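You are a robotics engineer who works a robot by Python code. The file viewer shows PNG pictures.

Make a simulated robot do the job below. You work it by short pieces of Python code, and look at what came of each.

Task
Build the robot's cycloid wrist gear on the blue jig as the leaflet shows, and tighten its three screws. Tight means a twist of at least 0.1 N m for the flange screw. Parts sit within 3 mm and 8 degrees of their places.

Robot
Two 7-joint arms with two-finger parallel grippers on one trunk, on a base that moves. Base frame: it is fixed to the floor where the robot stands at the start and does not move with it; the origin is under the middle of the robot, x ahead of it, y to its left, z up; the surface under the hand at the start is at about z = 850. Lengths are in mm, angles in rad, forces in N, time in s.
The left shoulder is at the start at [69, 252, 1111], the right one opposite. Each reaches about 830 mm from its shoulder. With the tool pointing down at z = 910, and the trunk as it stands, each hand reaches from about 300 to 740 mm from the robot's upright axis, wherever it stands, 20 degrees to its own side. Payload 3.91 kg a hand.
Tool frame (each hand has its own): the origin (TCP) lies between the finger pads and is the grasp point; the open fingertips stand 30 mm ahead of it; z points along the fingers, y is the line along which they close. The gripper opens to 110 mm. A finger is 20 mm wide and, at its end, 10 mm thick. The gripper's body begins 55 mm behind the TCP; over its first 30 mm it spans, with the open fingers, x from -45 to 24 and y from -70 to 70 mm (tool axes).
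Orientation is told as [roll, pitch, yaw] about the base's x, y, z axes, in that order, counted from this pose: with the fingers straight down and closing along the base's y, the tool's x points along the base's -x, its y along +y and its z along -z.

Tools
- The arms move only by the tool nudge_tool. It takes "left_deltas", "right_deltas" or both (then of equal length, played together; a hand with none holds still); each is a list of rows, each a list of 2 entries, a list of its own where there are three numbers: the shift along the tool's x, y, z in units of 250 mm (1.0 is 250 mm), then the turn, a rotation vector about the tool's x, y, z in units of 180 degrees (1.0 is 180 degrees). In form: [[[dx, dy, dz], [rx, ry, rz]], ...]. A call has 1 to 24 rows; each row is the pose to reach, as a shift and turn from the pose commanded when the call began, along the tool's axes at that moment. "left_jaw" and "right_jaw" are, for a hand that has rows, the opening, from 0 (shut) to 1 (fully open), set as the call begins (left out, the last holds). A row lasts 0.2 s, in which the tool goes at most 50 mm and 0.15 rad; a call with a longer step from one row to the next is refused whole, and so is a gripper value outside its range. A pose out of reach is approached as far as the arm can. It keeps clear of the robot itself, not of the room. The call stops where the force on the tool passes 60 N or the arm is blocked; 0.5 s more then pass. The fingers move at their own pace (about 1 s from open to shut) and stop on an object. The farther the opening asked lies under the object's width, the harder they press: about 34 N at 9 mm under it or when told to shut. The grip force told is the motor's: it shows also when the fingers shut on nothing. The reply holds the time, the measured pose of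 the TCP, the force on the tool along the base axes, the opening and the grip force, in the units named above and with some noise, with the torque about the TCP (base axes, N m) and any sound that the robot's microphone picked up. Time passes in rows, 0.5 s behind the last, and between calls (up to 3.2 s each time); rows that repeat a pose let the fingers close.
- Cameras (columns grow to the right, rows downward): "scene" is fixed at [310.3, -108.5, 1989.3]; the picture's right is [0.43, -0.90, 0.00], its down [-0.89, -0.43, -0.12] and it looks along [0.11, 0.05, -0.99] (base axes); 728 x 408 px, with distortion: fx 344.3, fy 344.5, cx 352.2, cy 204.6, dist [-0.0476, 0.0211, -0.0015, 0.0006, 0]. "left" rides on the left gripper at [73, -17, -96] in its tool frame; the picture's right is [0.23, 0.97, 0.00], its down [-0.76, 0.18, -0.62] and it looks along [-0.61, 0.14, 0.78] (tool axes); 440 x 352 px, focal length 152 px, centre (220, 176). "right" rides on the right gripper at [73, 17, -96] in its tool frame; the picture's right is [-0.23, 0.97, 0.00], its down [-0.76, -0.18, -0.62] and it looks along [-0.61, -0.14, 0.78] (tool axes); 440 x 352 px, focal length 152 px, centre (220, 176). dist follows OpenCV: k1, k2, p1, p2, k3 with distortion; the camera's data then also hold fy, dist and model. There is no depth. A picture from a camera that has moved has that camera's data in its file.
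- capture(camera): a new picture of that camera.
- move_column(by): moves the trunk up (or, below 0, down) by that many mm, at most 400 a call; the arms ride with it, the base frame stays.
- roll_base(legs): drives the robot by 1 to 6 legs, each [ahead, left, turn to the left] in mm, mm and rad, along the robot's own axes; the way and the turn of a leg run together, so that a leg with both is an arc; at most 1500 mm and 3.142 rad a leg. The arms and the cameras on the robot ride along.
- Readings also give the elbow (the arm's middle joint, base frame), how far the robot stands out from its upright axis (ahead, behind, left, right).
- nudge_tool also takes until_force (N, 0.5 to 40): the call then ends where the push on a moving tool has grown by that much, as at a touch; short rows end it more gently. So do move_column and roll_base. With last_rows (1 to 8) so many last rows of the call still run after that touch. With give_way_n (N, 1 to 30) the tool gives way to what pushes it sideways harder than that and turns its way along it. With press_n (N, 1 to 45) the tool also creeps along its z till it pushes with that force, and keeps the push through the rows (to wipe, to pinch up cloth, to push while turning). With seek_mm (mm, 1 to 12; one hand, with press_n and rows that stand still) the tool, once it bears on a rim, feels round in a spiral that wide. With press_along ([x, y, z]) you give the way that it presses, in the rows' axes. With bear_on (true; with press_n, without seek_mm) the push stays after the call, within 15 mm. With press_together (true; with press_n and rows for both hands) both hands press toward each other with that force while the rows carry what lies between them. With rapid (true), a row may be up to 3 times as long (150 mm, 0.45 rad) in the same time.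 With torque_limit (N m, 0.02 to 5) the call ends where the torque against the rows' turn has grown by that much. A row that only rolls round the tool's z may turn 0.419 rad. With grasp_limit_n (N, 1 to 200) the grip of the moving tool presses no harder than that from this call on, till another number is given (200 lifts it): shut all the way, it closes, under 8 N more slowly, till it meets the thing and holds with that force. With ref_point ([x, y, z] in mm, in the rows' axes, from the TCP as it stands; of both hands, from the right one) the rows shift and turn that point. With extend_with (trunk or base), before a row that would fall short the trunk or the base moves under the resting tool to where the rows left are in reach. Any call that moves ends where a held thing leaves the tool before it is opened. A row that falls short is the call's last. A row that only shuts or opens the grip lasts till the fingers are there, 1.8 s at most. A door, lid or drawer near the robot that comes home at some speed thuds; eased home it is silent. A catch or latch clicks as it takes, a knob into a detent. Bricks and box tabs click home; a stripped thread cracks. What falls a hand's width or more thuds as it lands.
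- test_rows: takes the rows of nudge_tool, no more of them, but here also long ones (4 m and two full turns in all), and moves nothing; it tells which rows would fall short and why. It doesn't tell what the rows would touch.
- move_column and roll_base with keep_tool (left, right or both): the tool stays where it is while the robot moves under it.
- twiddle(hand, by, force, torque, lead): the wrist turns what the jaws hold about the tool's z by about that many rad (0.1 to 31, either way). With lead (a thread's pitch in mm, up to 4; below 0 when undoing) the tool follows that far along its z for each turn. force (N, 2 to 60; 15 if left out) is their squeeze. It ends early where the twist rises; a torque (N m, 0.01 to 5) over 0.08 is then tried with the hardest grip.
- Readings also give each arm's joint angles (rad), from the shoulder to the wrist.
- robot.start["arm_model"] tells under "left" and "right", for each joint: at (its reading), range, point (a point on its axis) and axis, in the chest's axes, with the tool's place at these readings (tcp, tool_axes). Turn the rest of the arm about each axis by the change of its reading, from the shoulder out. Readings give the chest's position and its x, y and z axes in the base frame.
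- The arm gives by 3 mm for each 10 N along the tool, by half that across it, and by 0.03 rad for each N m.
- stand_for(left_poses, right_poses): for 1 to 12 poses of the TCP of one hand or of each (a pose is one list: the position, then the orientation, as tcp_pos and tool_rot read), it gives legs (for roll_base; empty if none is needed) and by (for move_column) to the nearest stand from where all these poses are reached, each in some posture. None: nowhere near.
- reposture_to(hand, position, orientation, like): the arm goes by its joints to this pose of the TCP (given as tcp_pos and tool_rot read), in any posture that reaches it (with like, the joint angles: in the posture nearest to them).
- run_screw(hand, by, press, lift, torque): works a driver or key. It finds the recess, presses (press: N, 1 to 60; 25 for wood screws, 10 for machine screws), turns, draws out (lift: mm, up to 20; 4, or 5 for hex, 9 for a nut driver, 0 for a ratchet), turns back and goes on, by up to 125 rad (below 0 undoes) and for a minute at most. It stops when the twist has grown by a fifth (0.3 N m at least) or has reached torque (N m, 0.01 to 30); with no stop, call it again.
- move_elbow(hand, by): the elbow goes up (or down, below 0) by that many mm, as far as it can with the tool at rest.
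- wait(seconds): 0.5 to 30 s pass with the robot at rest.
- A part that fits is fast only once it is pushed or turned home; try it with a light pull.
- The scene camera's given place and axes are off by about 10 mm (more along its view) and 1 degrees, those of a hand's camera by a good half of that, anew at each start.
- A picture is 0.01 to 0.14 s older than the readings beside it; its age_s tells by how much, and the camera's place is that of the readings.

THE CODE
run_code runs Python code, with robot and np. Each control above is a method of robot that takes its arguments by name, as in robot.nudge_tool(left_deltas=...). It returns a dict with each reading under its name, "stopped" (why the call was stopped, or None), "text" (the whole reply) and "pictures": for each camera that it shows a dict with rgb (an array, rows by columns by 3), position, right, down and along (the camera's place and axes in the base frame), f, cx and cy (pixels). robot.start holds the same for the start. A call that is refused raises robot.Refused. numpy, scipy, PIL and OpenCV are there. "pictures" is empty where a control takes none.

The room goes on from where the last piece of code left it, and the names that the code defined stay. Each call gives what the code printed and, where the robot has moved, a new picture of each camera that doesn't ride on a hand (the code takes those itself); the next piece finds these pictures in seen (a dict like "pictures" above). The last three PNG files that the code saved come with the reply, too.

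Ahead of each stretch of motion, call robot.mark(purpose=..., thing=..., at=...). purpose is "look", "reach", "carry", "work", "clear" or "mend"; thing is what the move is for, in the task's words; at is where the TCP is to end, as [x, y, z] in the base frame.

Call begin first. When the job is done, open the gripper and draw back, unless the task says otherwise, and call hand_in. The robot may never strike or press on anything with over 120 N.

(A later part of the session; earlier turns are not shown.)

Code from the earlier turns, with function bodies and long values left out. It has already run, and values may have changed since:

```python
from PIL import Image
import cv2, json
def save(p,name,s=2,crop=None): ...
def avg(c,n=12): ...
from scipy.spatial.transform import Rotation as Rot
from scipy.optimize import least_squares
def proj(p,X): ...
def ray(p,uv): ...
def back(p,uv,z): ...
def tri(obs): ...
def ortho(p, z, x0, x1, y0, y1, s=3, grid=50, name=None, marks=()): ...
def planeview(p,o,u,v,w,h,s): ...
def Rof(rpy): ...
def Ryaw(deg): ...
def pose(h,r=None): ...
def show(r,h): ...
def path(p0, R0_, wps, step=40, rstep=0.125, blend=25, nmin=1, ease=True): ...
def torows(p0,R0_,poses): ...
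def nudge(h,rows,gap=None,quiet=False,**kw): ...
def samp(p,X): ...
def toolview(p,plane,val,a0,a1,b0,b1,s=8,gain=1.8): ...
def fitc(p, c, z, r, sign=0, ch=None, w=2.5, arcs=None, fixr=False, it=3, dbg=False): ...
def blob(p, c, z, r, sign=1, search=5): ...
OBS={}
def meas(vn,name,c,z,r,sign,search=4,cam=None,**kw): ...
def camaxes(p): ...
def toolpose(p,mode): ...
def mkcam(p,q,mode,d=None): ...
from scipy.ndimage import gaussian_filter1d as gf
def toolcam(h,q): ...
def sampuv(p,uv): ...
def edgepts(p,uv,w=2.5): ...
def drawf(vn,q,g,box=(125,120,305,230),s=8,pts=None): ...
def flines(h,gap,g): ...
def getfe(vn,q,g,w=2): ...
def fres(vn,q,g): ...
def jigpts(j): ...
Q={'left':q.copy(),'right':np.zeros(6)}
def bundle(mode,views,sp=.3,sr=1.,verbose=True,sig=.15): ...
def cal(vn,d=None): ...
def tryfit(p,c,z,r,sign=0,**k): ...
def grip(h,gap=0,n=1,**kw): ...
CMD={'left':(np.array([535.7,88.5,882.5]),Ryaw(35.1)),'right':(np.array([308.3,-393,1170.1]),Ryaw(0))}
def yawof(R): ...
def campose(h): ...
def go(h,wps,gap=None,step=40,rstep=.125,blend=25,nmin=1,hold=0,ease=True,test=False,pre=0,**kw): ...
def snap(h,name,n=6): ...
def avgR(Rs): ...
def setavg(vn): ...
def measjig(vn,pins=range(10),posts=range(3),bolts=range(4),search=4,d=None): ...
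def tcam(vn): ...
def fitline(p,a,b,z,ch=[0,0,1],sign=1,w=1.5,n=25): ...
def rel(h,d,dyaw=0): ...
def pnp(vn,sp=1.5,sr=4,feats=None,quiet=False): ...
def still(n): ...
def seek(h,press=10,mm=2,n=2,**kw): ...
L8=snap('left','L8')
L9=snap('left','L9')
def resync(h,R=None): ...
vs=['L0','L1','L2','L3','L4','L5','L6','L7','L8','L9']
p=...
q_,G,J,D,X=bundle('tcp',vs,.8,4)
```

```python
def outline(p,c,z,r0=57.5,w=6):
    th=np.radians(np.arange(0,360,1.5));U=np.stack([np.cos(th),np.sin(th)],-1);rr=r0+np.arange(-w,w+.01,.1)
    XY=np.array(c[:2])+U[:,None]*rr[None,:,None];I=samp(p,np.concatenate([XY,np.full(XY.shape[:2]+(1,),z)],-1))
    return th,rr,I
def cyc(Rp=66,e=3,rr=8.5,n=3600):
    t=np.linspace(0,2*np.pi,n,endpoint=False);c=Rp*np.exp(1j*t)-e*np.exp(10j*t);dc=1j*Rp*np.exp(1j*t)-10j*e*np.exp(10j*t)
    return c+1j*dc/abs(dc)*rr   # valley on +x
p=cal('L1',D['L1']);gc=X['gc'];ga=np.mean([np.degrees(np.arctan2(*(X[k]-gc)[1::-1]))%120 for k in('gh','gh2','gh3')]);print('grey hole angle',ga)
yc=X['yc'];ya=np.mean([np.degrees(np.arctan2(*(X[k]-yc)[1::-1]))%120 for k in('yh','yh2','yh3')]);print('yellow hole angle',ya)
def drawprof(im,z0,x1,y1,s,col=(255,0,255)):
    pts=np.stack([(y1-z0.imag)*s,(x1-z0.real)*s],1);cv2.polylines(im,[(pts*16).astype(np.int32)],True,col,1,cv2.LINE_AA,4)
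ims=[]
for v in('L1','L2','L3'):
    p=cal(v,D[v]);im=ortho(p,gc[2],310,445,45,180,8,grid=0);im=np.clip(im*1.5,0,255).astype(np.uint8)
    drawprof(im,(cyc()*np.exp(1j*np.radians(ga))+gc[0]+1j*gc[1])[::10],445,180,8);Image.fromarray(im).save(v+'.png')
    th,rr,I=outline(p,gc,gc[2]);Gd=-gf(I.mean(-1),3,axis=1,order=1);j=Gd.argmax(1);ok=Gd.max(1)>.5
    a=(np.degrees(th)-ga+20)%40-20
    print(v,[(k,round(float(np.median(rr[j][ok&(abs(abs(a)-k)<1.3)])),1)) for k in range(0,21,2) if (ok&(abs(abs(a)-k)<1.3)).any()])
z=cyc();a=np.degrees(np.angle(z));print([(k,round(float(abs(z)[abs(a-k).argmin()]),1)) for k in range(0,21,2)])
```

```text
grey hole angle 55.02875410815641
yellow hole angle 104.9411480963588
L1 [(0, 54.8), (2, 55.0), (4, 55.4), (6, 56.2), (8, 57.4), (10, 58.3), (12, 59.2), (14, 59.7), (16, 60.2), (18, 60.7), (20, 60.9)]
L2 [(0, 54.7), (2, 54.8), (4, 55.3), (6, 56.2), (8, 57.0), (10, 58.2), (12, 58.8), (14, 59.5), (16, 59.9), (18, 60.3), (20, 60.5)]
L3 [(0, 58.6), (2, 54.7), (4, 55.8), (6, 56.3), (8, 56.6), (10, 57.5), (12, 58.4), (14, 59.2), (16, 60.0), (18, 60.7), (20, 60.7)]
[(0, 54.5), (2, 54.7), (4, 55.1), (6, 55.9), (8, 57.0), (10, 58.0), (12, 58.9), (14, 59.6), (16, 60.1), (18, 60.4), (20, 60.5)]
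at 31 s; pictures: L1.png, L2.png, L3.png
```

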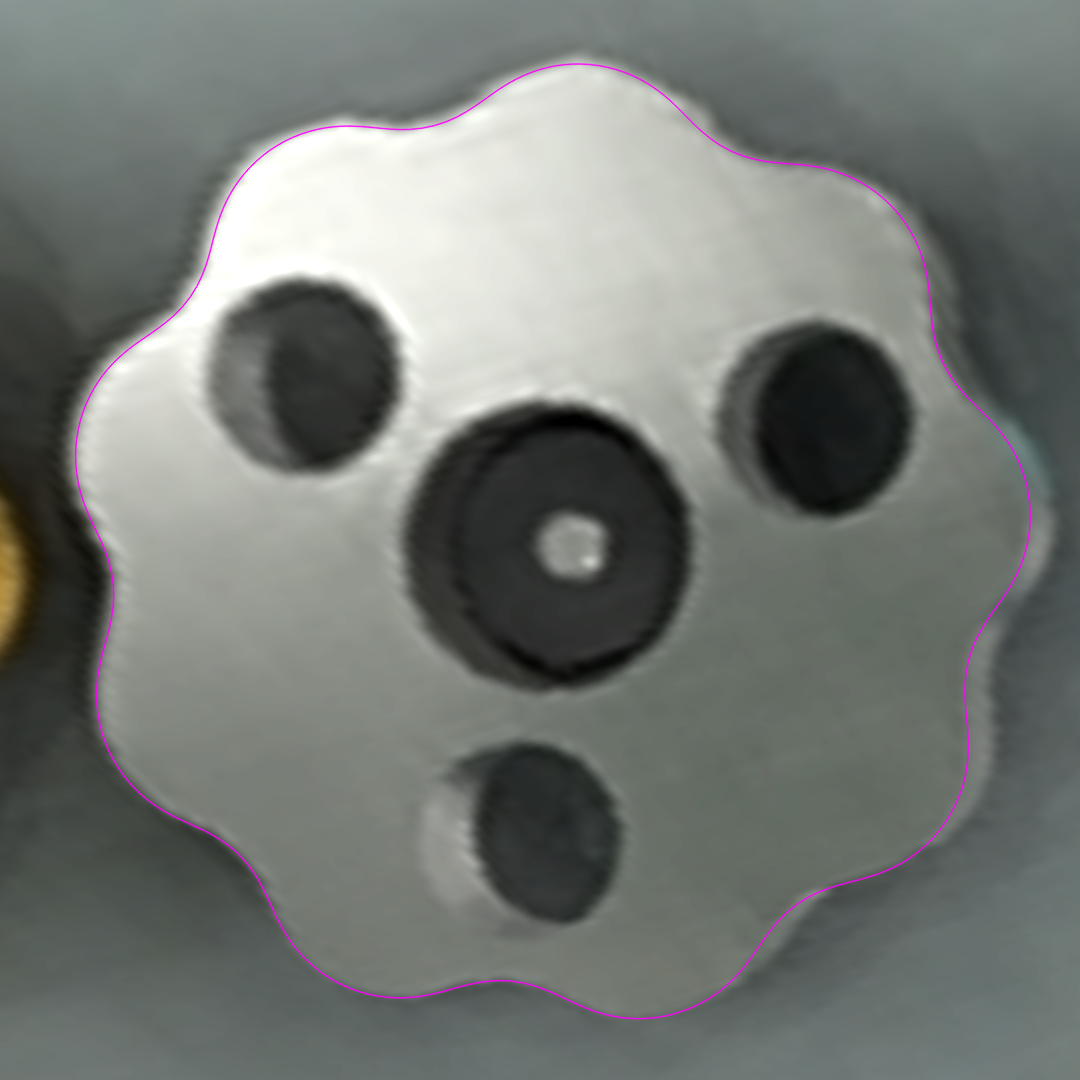

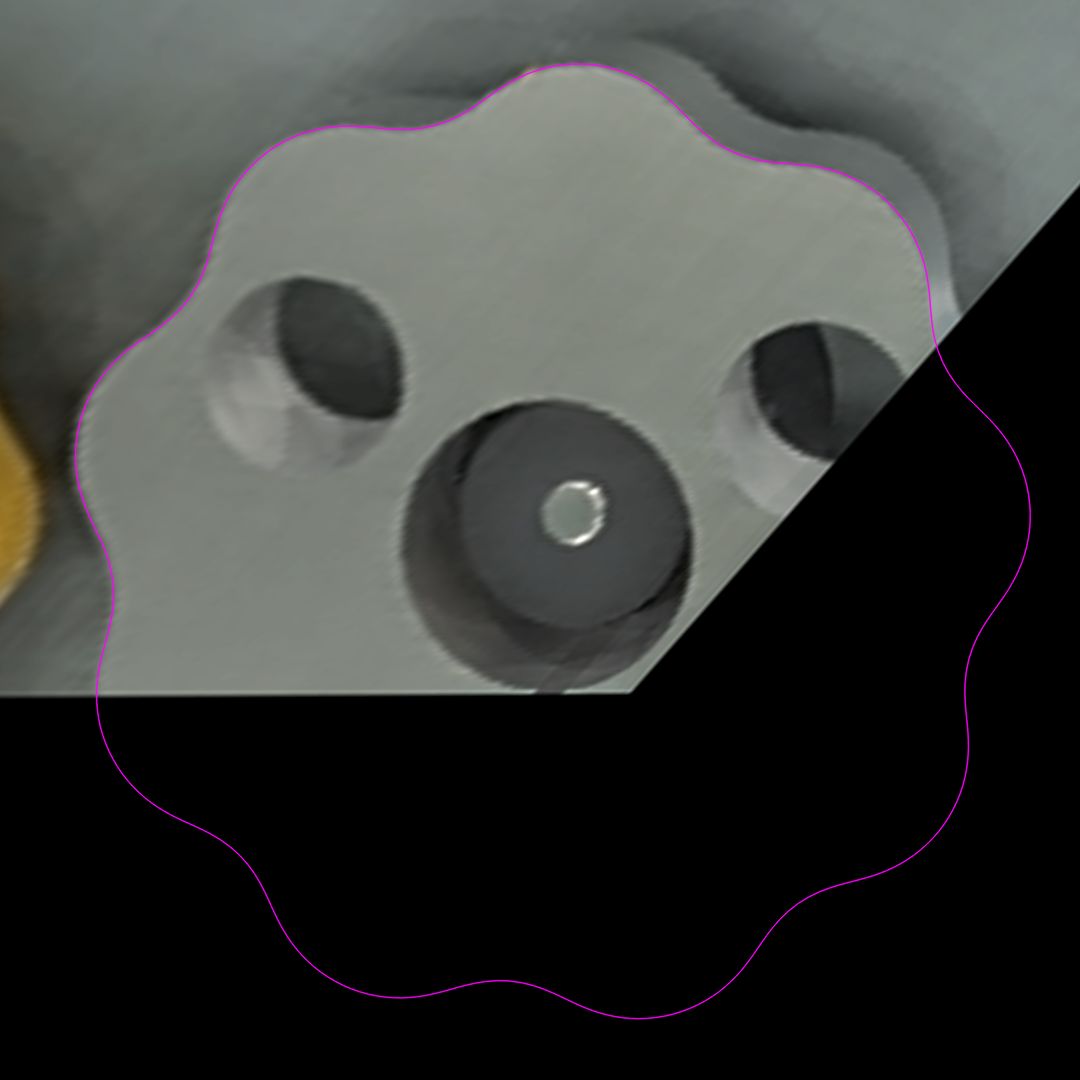

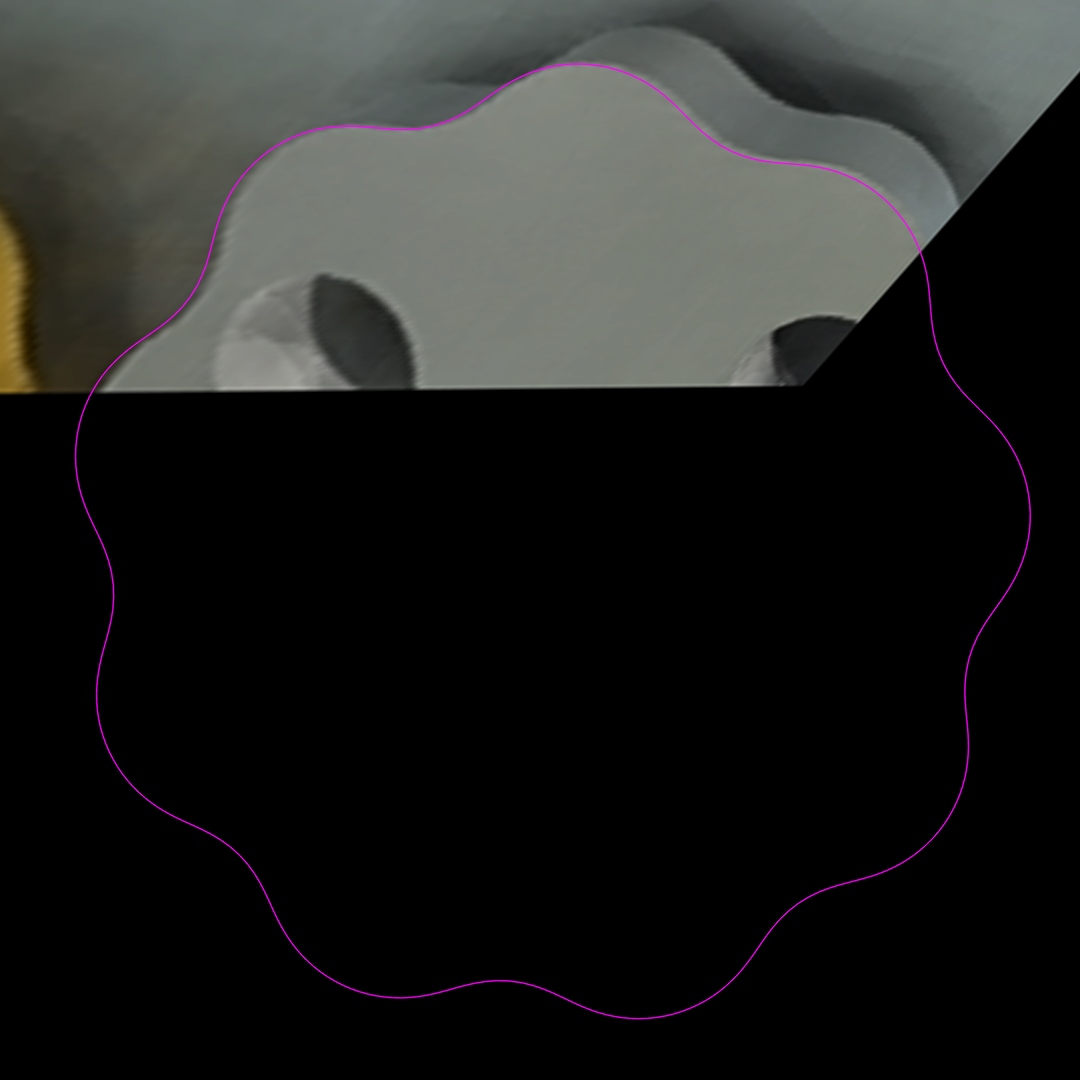

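```python
import matplotlib; matplotlib.use('Agg'); import matplotlib.pyplot as plt
prof=cyc(n=7200)
def hw(z,x0,x1):
    m=(z.real>=x0)&(z.real<=x1);i=np.where(m)[0];a=i[z.imag[i].argmax()];b=i[z.imag[i].argmin()];return z[a],z[b]
def rectd(pt,x0,x1,y0,y1): return np.hypot(max(x0-pt.real,0,pt.real-x1),max(y0-pt.imag,0,pt.imag-y1))
def evalgrip(phi,d,valley=-90,ecc=-3j,tk=10.):
    # phi: direction (jig frame) from the disc centre to the grip
    z=prof*np.exp(1j*np.radians(valley-phi));a,b=hw(z,d-10,d+10);w=a.imag-b.imag;yc=(a.imag+b.imag)/2
    pins=(66*np.exp(1j*np.radians(90+36*np.arange(10)))-ecc)*np.exp(-1j*np.radians(phi))
    cl=lambda W,t:min(min(rectd(p_,d-10,d+10,yc+W/2,yc+W/2+t),rectd(p_,d-10,d+10,yc-W/2-t,yc-W/2)) for p_ in pins)-4.5
    return w,yc,a,b,cl(w,tk),cl(110,tk),cl(110,15)
for phi in(70,110,150,190,-10,30,-90,-50):
    for d in(18,20,22,24,26,28,30):
        w,yc,a,b,c1,c2,c3=evalgrip(phi,d)
        if c1>-1.5:print(phi,d,'w %.1f contact x %.1f %.1f clear %.1f open %.1f thick %.1f'%(w,a.real,b.real,c1,c2,c3))
fig,ax=plt.subplots(1,2,figsize=(16,8))
z=prof;ax[0].plot(z.real,z.imag);ax[0].set_xlim(-15,45);ax[0].set_ylim(40,65);ax[0].grid();ax[0].set_aspect(1)
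phi=70;d=22;z=prof*np.exp(1j*np.radians(-90-phi));ax[1].plot(z.real,z.imag)
for p_ in (66*np.exp(1j*np.radians(90+36*np.arange(10)))+3j)*np.exp(-1j*np.radians(phi)):ax[1].add_patch(plt.Circle((p_.real,p_.imag),4.5))
for s in(1,-1):ax[1].add_patch(plt.Rectangle((d-10,s*53.6),20,s*10,color='g'))
ax[1].set_aspect(1);ax[1].grid();fig.savefig('l.png')
```

```text
Traceback (most recent call last):
  File "code27", line 1, in <module>
    import matplotlib; matplotlib.use('Agg'); import matplotlib.pyplot as plt
    ^^^^^^^^^^^^^^^^^
ModuleNotFoundError: No module named 'matplotlib'
at 31 s; pictures: none, as the robot has not moved
```

```python
prof=cyc(n=7200)
def hw(z,x0,x1):
    m=(z.real>=x0)&(z.real<=x1);i=np.where(m)[0];a=i[z.imag[i].argmax()];b=i[z.imag[i].argmin()];return z[a],z[b]
def rectd(pt,x0,x1,y0,y1): return np.hypot(max(x0-pt.real,0,pt.real-x1),max(y0-pt.imag,0,pt.imag-y1))
def evalgrip(phi,d,valley=-90,ecc=-3j,tk=10.):
    z=prof*np.exp(1j*np.radians(valley-phi));a,b=hw(z,d-10,d+10);w=a.imag-b.imag;yc=(a.imag+b.imag)/2
    pins=(66*np.exp(1j*np.radians(90+36*np.arange(10)))-ecc)*np.exp(-1j*np.radians(phi))
    cl=lambda W,t:min(min(rectd(p_,d-10,d+10,yc+W/2,yc+W/2+t),rectd(p_,d-10,d+10,yc-W/2-t,yc-W/2)) for p_ in pins)-4.5
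    return w,yc,a,b,cl(w,tk),cl(110,tk),cl(110,15)
for phi in(70,110,150,190,-10,30,-90,-50):
    for d in(16,18,20,22,24,26,28,30):
        w,yc,a,b,c1,c2,c3=evalgrip(phi,d)
        if c1>-1:print(phi,d,'w %.1f contact x %.1f %.1f clear %.1f open %.1f thick %.1f'%(w,a.real,b.real,c1,c2,c3))
u=prof[prof.imag>0];print([(x,round(float(u.imag[abs(u.real-x).argmin()]),2)) for x in range(0,42,2)])
u=-prof[prof.imag<0];print([(x,round(float(u.imag[abs(u.real-x).argmin()]),2)) for x in range(0,50,2)])
```

```text
70 20 w 109.3 contact x 21.9 21.9 clear 0.4 open 0.4 thick 0.4
70 22 w 109.3 contact x 21.9 21.9 clear 2.4 open 2.4 thick 2.4
70 24 w 109.3 contact x 21.9 21.9 clear 1.2 open 1.2 thick 1.2
70 26 w 109.3 contact x 21.9 21.9 clear -0.8 open -0.8 thick -0.8
110 20 w 109.3 contact x 21.9 21.9 clear 0.4 open 0.4 thick 0.4
110 22 w 109.3 contact x 21.9 21.9 clear 2.4 open 2.4 thick 2.4
110 24 w 109.3 contact x 21.9 21.9 clear 1.2 open 1.2 thick 1.2
110 26 w 109.3 contact x 21.9 21.9 clear -0.8 open -0.8 thick -0.8
[(0, 58.02), (2, 56.94), (4, 55.76), (6, 54.73), (8, 54.01), (10, 53.59), (12, 53.46), (14, 53.58), (16, 53.89), (18, 54.26), (20, 54.54), (22, 54.63), (24, 54.5), (26, 54.12), (28, 53.47), (30, 52.53), (32, 51.23), (34, 49.43), (36, 46.86), (38, 42.67), (40, 37.68)]
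[(0, 58.02), (2, 58.86), (4, 59.44), (6, 59.75), (8, 59.83), (10, 59.66), (12, 59.24), (14, 58.57), (16, 57.57), (18, 56.2), (20, 54.36), (22, 52.02), (24, 49.73), (26, 48.01), (28, 46.79), (30, 45.99), (32, 45.44), (34, 45.08), (36, 44.73), (38, 44.25), (40, 43.56), (42, 42.57), (44, 41.19), (46, 39.31), (48, 36.54)]
at 31 s; pictures: none, as the robot has not moved
```

```python
prof=cyc(n=3600);tang=np.gradient(prof);nrm=-1j*tang/abs(tang)
PINS=66*np.exp(1j*np.radians(90+36*np.arange(10)))
def eg(phi,d,valley=-90,ecc=-3j):
    rot=np.exp(1j*np.radians(valley-phi));z=prof*rot;n=nrm*rot
    i=np.where((z.real>=d-10)&(z.real<=d+10))[0];ia=i[z.imag[i].argmax()];ib=i[z.imag[i].argmin()];a,b=z[ia],z[ib]
    w=a.imag-b.imag;yc=(a.imag+b.imag)/2;u=(a-b)/abs(a-b)
    fa=max(abs(np.angle(n[ia]/u)),abs(np.angle(-n[ib]/u)),abs(np.angle(u/1j)))
    off=abs((a*np.conj(u)).imag)
    pins=(PINS-ecc)*np.exp(-1j*np.radians(phi))
    cl=lambda W,t:min(min(rectd(p_,d-10,d+10,yc+W/2,yc+W/2+t),rectd(p_,d-10,d+10,yc-W/2-t,yc-W/2)) for p_ in pins)-4.5
    return dict(phi=phi,d=d,w=w,yc=yc,xa=a.real-d,xb=b.real-d,fa=np.degrees(fa),off=off,cl=min(cl(w-1,10),cl(min(110,w+5),10)),cl15=min(cl(w-1,15),cl(min(110,w+5),15)))
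res=[]
for phi in range(-90,91,1):
    for d in np.arange(10,50,1.):
        e=eg(phi,d)
        if e['w']<108.5 and e['fa']<20 and e['cl']>1:res.append(e)
print(len(res))
import itertools
for phi,gr in itertools.groupby(res,lambda e:e['phi']):
    gr=list(gr);e=min(gr,key=lambda e:e['fa']+e['off']*.5)
    print({k:round(float(v),1) for k,v in e.items()},[int(g['d']) for g in gr])
```

```text
18
{'phi': -90.0, 'd': 36.0, 'w': 108.2, 'yc': 0.0, 'xa': -10.0, 'xb': -10.0, 'fa': 14.2, 'off': 26.0, 'cl': 4.1, 'cl15': 4.1} [36, 37]
{'phi': -89.0, 'd': 36.0, 'w': 108.2, 'yc': -0.2, 'xa': -10.0, 'xb': -9.9, 'fa': 16.9, 'off': 26.1, 'cl': 3.0, 'cl15': 3.0} [36]
{'phi': -88.0, 'd': 36.0, 'w': 108.0, 'yc': -0.4, 'xa': -9.9, 'xb': -9.9, 'fa': 19.3, 'off': 26.1, 'cl': 1.9, 'cl15': 1.9} [36]
{'phi': -54.0, 'd': 34.0, 'w': 108.4, 'yc': 1.2, 'xa': -9.9, 'xb': -9.7, 'fa': 17.0, 'off': 24.2, 'cl': 1.5, 'cl15': 1.5} [34]
{'phi': -53.0, 'd': 35.0, 'w': 108.3, 'yc': 0.8, 'xa': -10.0, 'xb': -9.9, 'fa': 17.9, 'off': 25.0, 'cl': 1.4, 'cl15': 1.4} [35]
{'phi': -52.0, 'd': 36.0, 'w': 108.0, 'yc': 0.4, 'xa': -9.9, 'xb': -9.9, 'fa': 19.3, 'off': 26.1, 'cl': 1.3, 'cl15': 1.3} [36]
{'phi': 88.0, 'd': 42.0, 'w': 91.0, 'yc': 0.8, 'xa': -9.9, 'xb': -10.0, 'fa': 18.7, 'off': 32.0, 'cl': 1.4, 'cl15': 1.4} [42]
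{'phi': 89.0, 'd': 44.0, 'w': 90.1, 'yc': 0.5, 'xa': -9.9, 'xb': -9.9, 'fa': 10.9, 'off': 34.1, 'cl': 1.0, 'cl15': 1.0} [41, 42, 43, 44]
{'phi': 90.0, 'd': 44.0, 'w': 90.1, 'yc': 0.0, 'xa': -10.0, 'xb': -10.0, 'fa': 9.4, 'off': 34.0, 'cl': 1.8, 'cl15': 1.8} [40, 41, 42, 43, 44, 45]
at 31 s; pictures: none, as the robot has not moved
```

```python
KNOWN={k:X[k].copy() for k in('gc','gh','gh2','gh3','gs','yc','yh','yh2','yh3','ys')}
def U(deg): return np.array([np.cos(np.radians(deg)),np.sin(np.radians(deg)),0])
psi=ga-140;tg=X['gc']+37.8*U(psi);print(psi,tg)
w=[([392,45,955],0),([tg[0],tg[1],922],psi+90)]
print(go('left',w,test=True))
robot.mark(purpose='reach',thing='grey disc',at=[tg[0],tg[1],903])
r=go('left',w,gap=56,blend=30)
p=snap('left','L10');setavg('L10');save(p,'l.png',3.5)
p=cal('L10')
for nm,r_ in(('gc',18.1),('gh',12.2),('gh2',12.2),('gh3',12.2)):meas('L10',nm,KNOWN[nm],KNOWN[nm][2],r_,0,0,cam=p,w=3)
ortho(p,878.2,310,445,35,180,8,grid=10,name='l2.png');
```

```text
-84.97124589184358 [380.03975366  73.95015855 878.23222548]
every row is in reach
t 32.8 stop: None | left [378.6, 73.5, 922.3] [0.34 0.06 4.81] F [-0.8, -0.1, -0.4] T [0.01, 0.0, 0.03] gap 55.9 gf 0.1
   > left joints allow a turn about the tool's z of: [4.712, -1.222]
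L10 cmd [380.  74. 922.] yaw 5.0 | read-cmd [-1.4 -0.5  0.3] [ 0.34  0.09 -0.22] | cam-cmd [-2.4 -1.5 -1.2] [ 0.23  0.06 -0.33]
L10 gc [376.8  112.2  878.23] r 18.16 res 0.07 n 59
L10 gh [399.35 141.32 878.25] r 13.55 res 0.35 n 52
L10 gh2 [392.35  78.63 878.24] r 12.34 res 0.09 n 72
L10 gh3 [339.87 115.33 878.24] r 12.52 res 0.11 n 63
at 33 s; pictures: scene, l.png, l2.png
```

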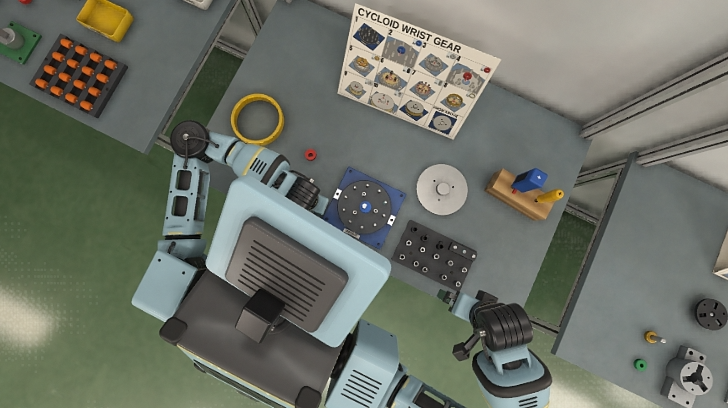

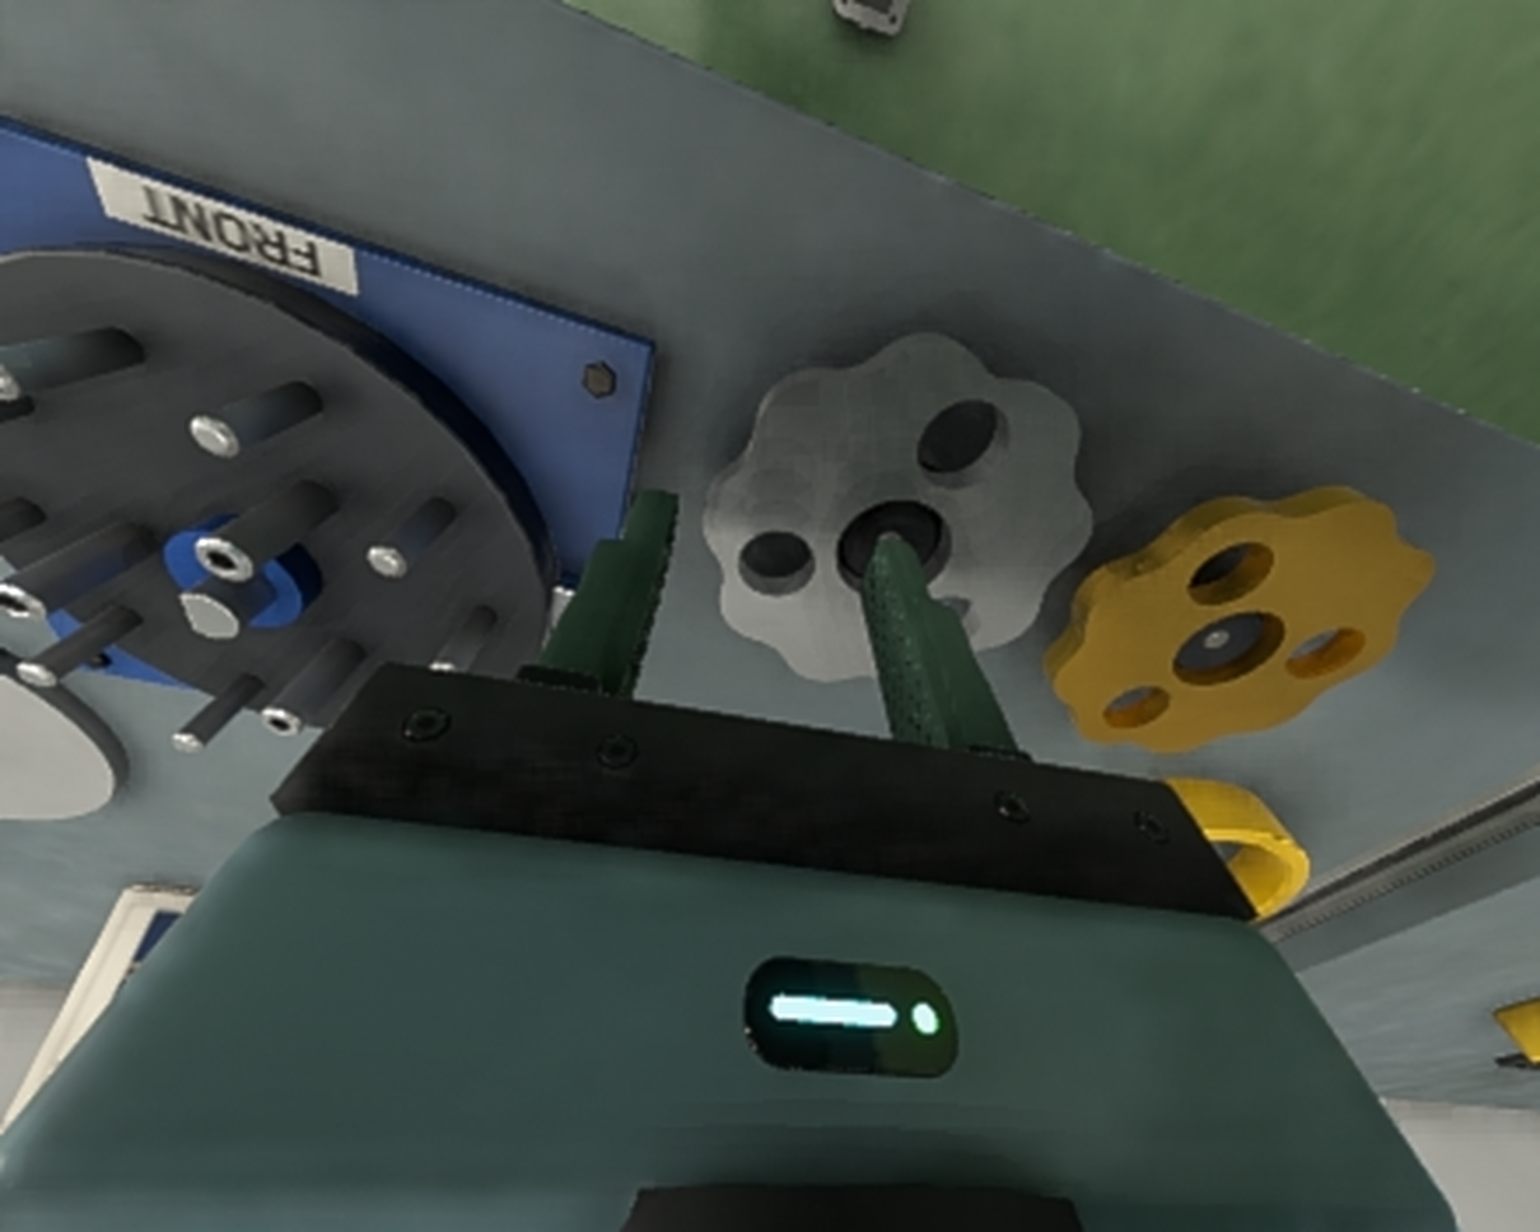

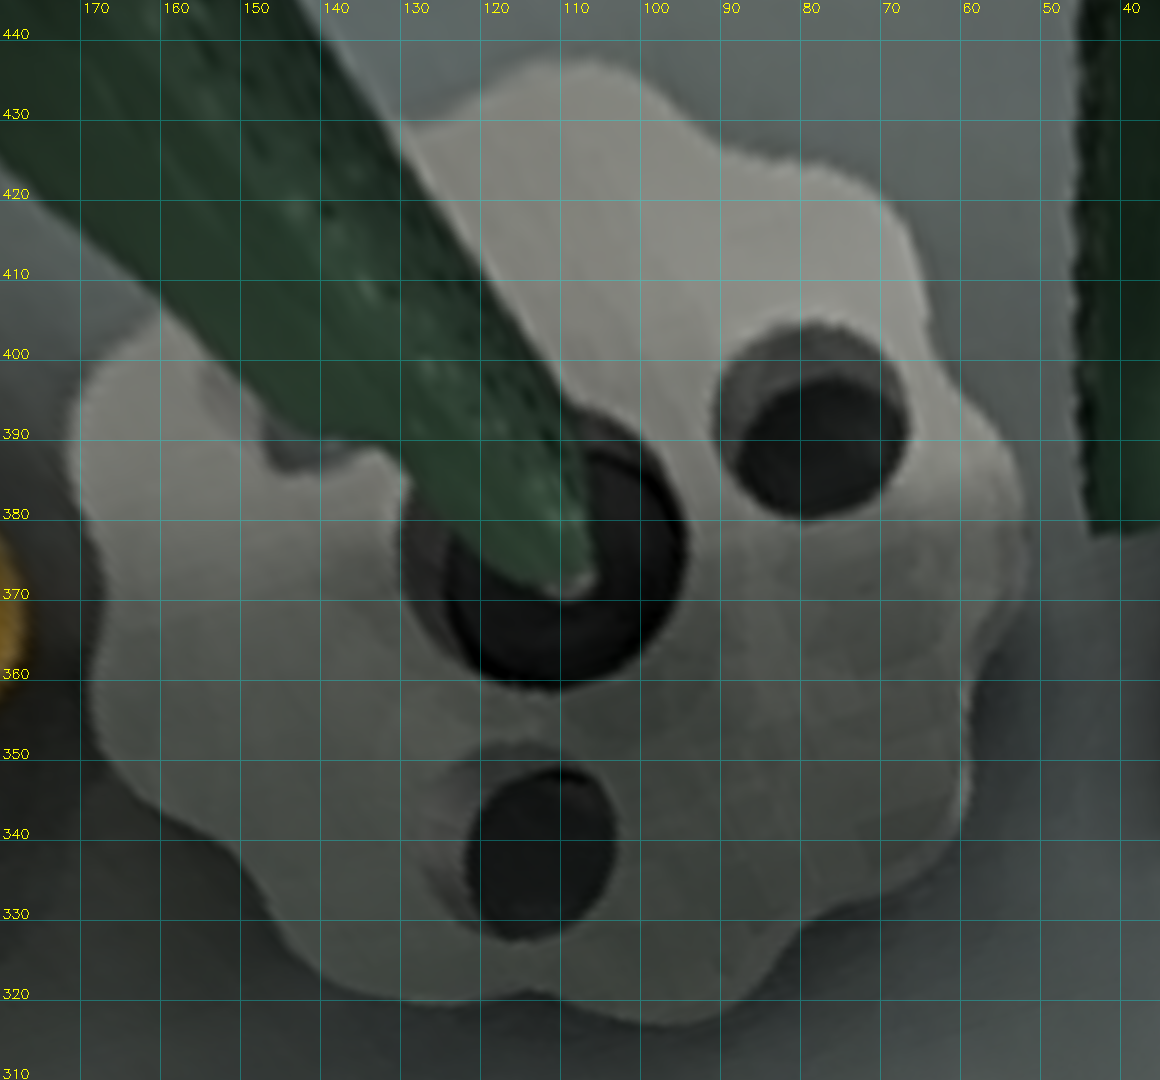

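```python
def fingermask(p,margin=2.5):
    h=p['hand'];c=toolcam(h,Q[h]);m=np.zeros((352,440),np.uint8);y=p['gap']/2
    for s in(1,-1):
        for (z0,z1,t) in((1,30,10),(-55,3,15.5)):
            P=np.array([[x,s*(y+u),z] for x in(-10,10) for u in(0,t) for z in(z0,z1)],float)
            cv2.fillConvexPoly(m,cv2.convexHull((proj(c,P)-.5).round().astype(np.int32)),1)
    P=np.array([[x,u,z] for x in(-45,24) for u in(-72,72) for z in(-55,-70)],float);uv=proj(c,P)
    cv2.fillConvexPoly(m,cv2.convexHull(uv.round().astype(np.int32)),1)
    k=int(margin*2+1);return cv2.dilate(m,np.ones((k,k),np.uint8))>0
def circ(c,r,n=36): return c+r*np.exp(2j*np.pi*np.arange(n)/n)
def disccurves(kind):
    o=cyc(n=180)*(1 if kind=='g' else np.exp(1j*np.radians(20)))
    return [o,circ(0,18.15,48)]+[circ(37*np.exp(2j*np.pi*k/3),12.25) for k in range(3)]
def fitcurves(p,curves,x0,ws=(3,2,1.3),tilt=.3,sz=3,name=None,extra=None,minm=6):
    # x = cx,cy,z,angle(deg),tiltx,tilty(deg); curves: complex arrays or (complex array,dz)
    cs=[c if isinstance(c,tuple) else (c,0) for c in curves];cs=[np.stack([c.real,c.imag,np.full(len(c),dz,float)],1) for c,dz in cs]
    fm=fingermask(p);x=np.array(list(x0)+[0,0][:6-len(x0)],float);xi=x.copy()
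    def tf(x,P): return (Rot.from_rotvec(np.radians([x[4],x[5],0]))*Rot.from_rotvec([0,0,np.radians(x[3])])).apply(P)+x[:3]
    for w in ws:
        Ps,E,N=[],[],[]
        for c in cs:
            uv=proj(p,tf(x,c));e,ok,m=edgepts(p,uv,w);t=np.gradient(uv,axis=0);t/=np.linalg.norm(t,axis=1,keepdims=True)
            ins=(uv[:,0]>3)&(uv[:,0]<437)&(uv[:,1]>3)&(uv[:,1]<349);ii=np.clip(uv,0,[439,351]).astype(int);ok=(m>minm)&ins&~fm[ii[:,1],ii[:,0]]&(np.linalg.norm(e-uv,axis=1)<w*.9)
            if extra is not None: ok&=extra(tf(x,c))
            Ps.append(c[ok]);E.append(e[ok]);N.append(np.stack([-t[:,1],t[:,0]],1)[ok])
        Ps,E,N=map(np.vstack,(Ps,E,N))
        s=least_squares(lambda x:np.r_[((proj(p,tf(x,Ps))-E)*N).sum(1)/.3,(x[4:]-xi[4:])/tilt,(x[2]-xi[2])/sz],x,loss='cauchy');x=s.x
    print('fit',x.round(2),'n',len(Ps),'med %.2f'%(np.median(abs(s.fun))*.3))
    if name:
        uv=np.vstack([proj(p,tf(x,c)) for c in cs]);b=np.r_[np.maximum(uv.min(0)-10,0),np.minimum(uv.max(0)+10,[440,352])].astype(int);k=1300/max(b[2]-b[0],b[3]-b[1])
        im=np.array(Image.fromarray(np.clip(p['f32']*1.3,0,255).astype(np.uint8)).crop(tuple(b)).resize((int((b[2]-b[0])*k),int((b[3]-b[1])*k)),Image.BICUBIC))
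        for c in cs:cv2.polylines(im,[((proj(p,tf(x,c))-b[:2])*k*16).astype(np.int32)],False,(255,0,255),1,cv2.LINE_AA,4)
        for e in E:cv2.circle(im,tuple(((e-b[:2])*k).astype(int)),1,(255,255,0),-1)
        Image.fromarray(im).save(name)
    return x
p=cal('L10');xg=fitcurves(p,disccurves('g'),[376.8,112,878.2,ga],name='l.png');print(p['tcp'],yawof(p['R']))
xy=fitcurves(p,disccurves('y'),[377,246.5,878.2,ya])
tg=xg[:3]+37.8*U(xg[3]-140)+[0,0,25];d=tg-p['tcp'];dy=xg[3]-50-yawof(p['R']);print(d,dy)
```

```text
fit [376.67 112.08 878.41  55.03   0.26  -0.33] n 247 med 0.10
[378.1335105   72.95316556 921.56086934] 4.75630781405571
fit [376.72 247.26 878.68 105.     0.09  -0.21] n 334 med 0.11
[  1.84963413   1.47507219 -18.15307838] 0.2761288561563333
at 33 s; pictures: l.png
```

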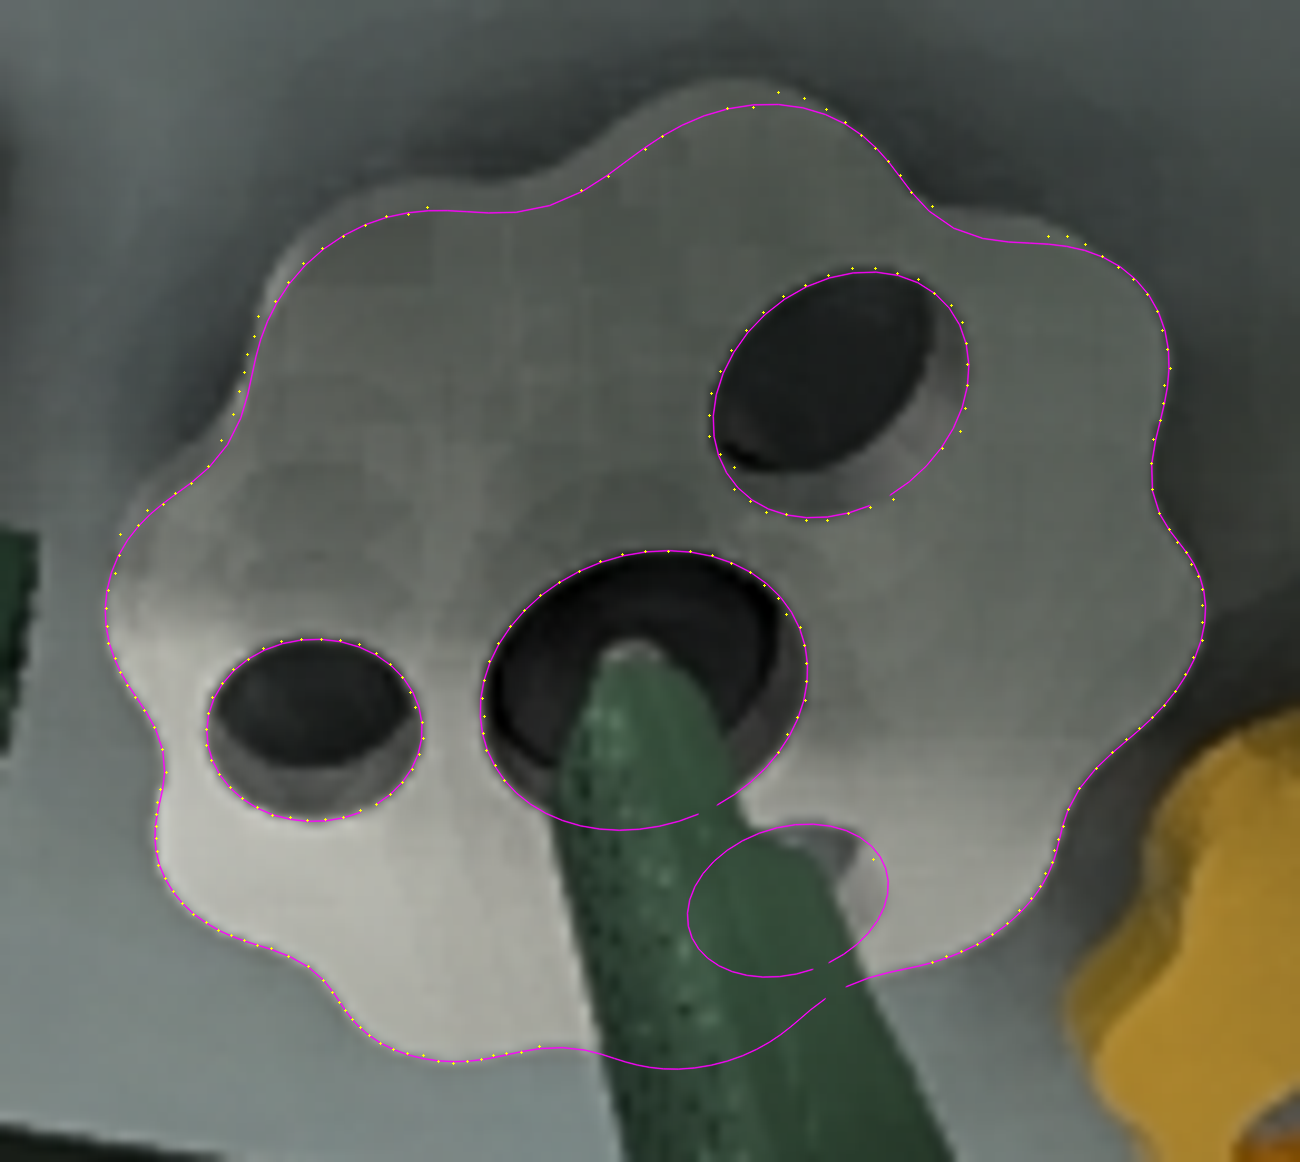

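```python
r=go('left',[rel('left',d,dy)],step=10,until_force=5)
p=snap('left','L11');setavg('L11');p=cal('L11');xg=fitcurves(p,disccurves('g'),xg[:4])
e=p['R'].T@(xg[:3]-p['tcp']);print('disc in tool',e.round(2))
if not r['stopped'] and abs(e[0])<1.5 and abs(e[1]-37.8)<2 and 23.5<e[2]<26.2:
    r=grip('left')
    p=snap('left','L12');setavg('L12');p=cal('L12');xg=fitcurves(p,disccurves('g'),xg[:4],name='l.png');print('disc in tool',(p['R'].T@(xg[:3]-p['tcp'])).round(2),xg[3]-yawof(p['R']))
```

```text
t 33.9 stop: None | left [380.4, 75.3, 904.2] [ 0.34 -0.06  5.27] F [1.5, 0.8, 1.5] T [0.08, 0.02, -0.03] gap 56.0 gf 0.1
   > left joints allow a turn about the tool's z of: [4.712, -1.222]
L11 cmd [381.9  75.4 903.8] yaw 5.3 | read-cmd [-1.5 -0.1  0.4] [ 0.35 -0.03 -0.03] | cam-cmd [-0.6  0.1  0.1] [ 0.32 -0.02 -0.05]
fit [377.09 112.46 877.83  55.01   0.23  -0.4 ] n 257 med 0.11
disc in tool [ 0.36 37.07 26.47]
at 34 s; pictures: scene
```

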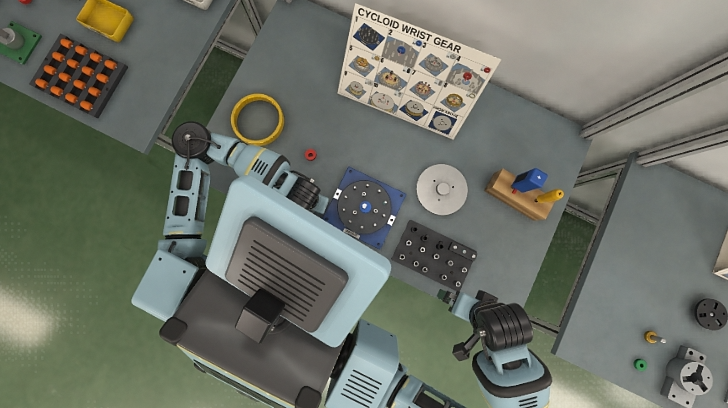

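```python
r=go('left',[rel('left',[-.3,-.5,-1.3])],gap=0,hold=4)
p=snap('left','L12');setavg('L12');p=cal('L12');xg=fitcurves(p,disccurves('g'),xg[:4],name='l.png');print('disc in tool',(p['R'].T@(xg[:3]-p['tcp'])).round(2),xg[3]-yawof(p['R']))
```

```text
t 35.0 stop: None | left [380.6, 75.4, 905.1] [ 0.52 -0.11  5.33] F [-0.6, 2.3, 5.8] T [0.26, 0.02, 0.06] gap 43.9 gf 33.8
   > left joints allow a turn about the tool's z of: [4.712, -1.222]
L12 cmd [381.6  74.9 902.5] yaw 5.3 | read-cmd [-1.   0.5  2.6] [ 0.52 -0.07  0.02] | cam-cmd [-1.   1.8  1.6] [ 0.42 -0.16 -0.02]
fit [378.04 114.57 878.59  53.39   0.19  -0.32] n 242 med 0.13
disc in tool [-0.94 38.36 26.36] 48.08735145720972
at 35 s; pictures: scene, l.png
```

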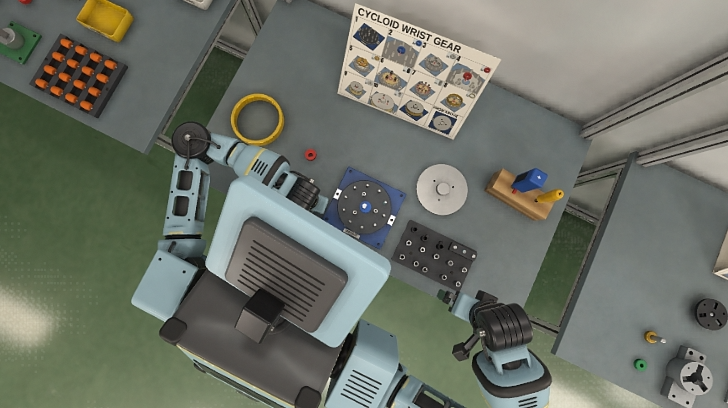

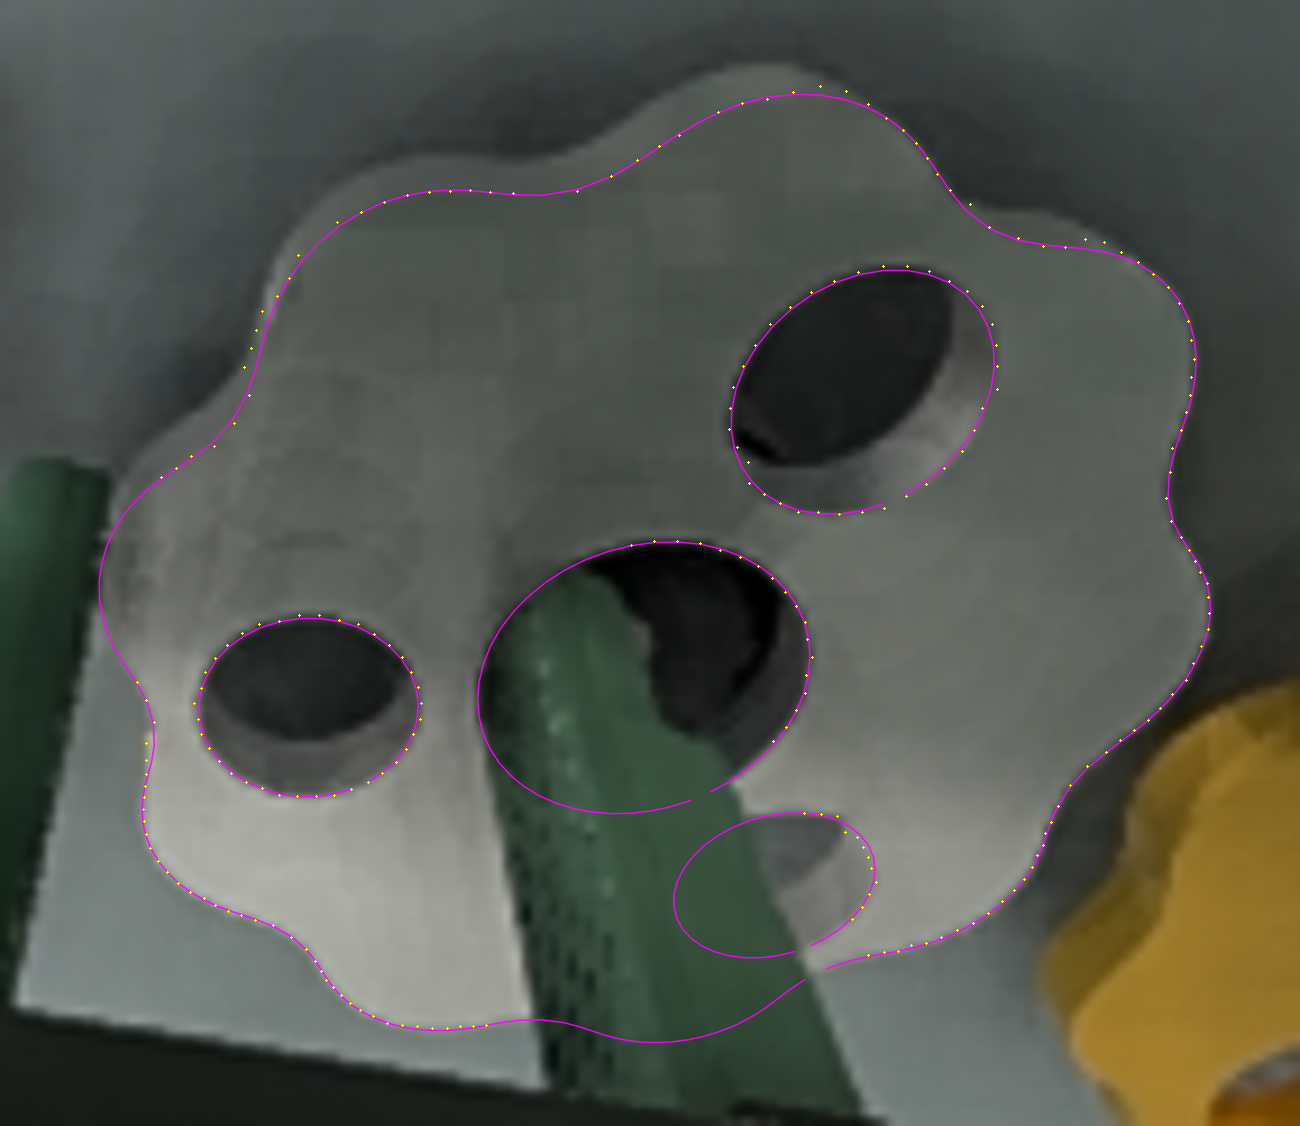

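```python
eg_=p['R'].T@(xg[:3]-p['tcp']);da=xg[3]-yawof(p['R'])
yaw=30+J[2]-da;tg=np.array([J[0],J[1]-3,930])-Ryaw(yaw)@eg_;print(tg,yaw)
robot.mark(purpose='carry',thing='grey disc',at=[tg[0],tg[1],909])
c0=CMD['left'][0]
r=go('left',[(c0+[0,0,60],None),([tg[0],tg[1],958],yaw)],step=32,blend=25,hold=1)
p=snap('left','L13');setavg('L13');save(p,'l.png',3.5);p=cal('L13')
xg=fitcurves(p,disccurves('g'),[*(p['tcp']+p['R']@eg_),yawof(p['R'])+da],tilt=2,name='l2.png');print('disc in tool',(p['R'].T@(xg[:3]-p['tcp'])).round(2),xg[3]-yawof(p['R']))
```

```text
[ 434.07401701 -118.26263323  956.360774  ] -18.133303691327082
t 37.7 stop: None | left [431.0, -118.8, 956.6] [  0.06   0.29 -17.99] F [0.2, -0.4, -5.7] T [-0.26, 0.11, 0.03] gap 44.0 gf 33.9
   > left joints allow a turn about the tool's z of: [4.189, -1.745]
L13 cmd [ 434.1 -118.3  958. ] yaw -18.1 | read-cmd [-3.1 -0.5 -1.4] [0.14 0.25 0.14] | cam-cmd [-1.7  0.4 -1.1] [0.02 0.22 0.04]
fit [444.36 -82.11 930.34  29.97  -0.47  -0.02] n 243 med 0.11
disc in tool [-0.93 38.37 26.42] 48.013535878292956
at 38 s; pictures: scene, l.png, l2.png
```

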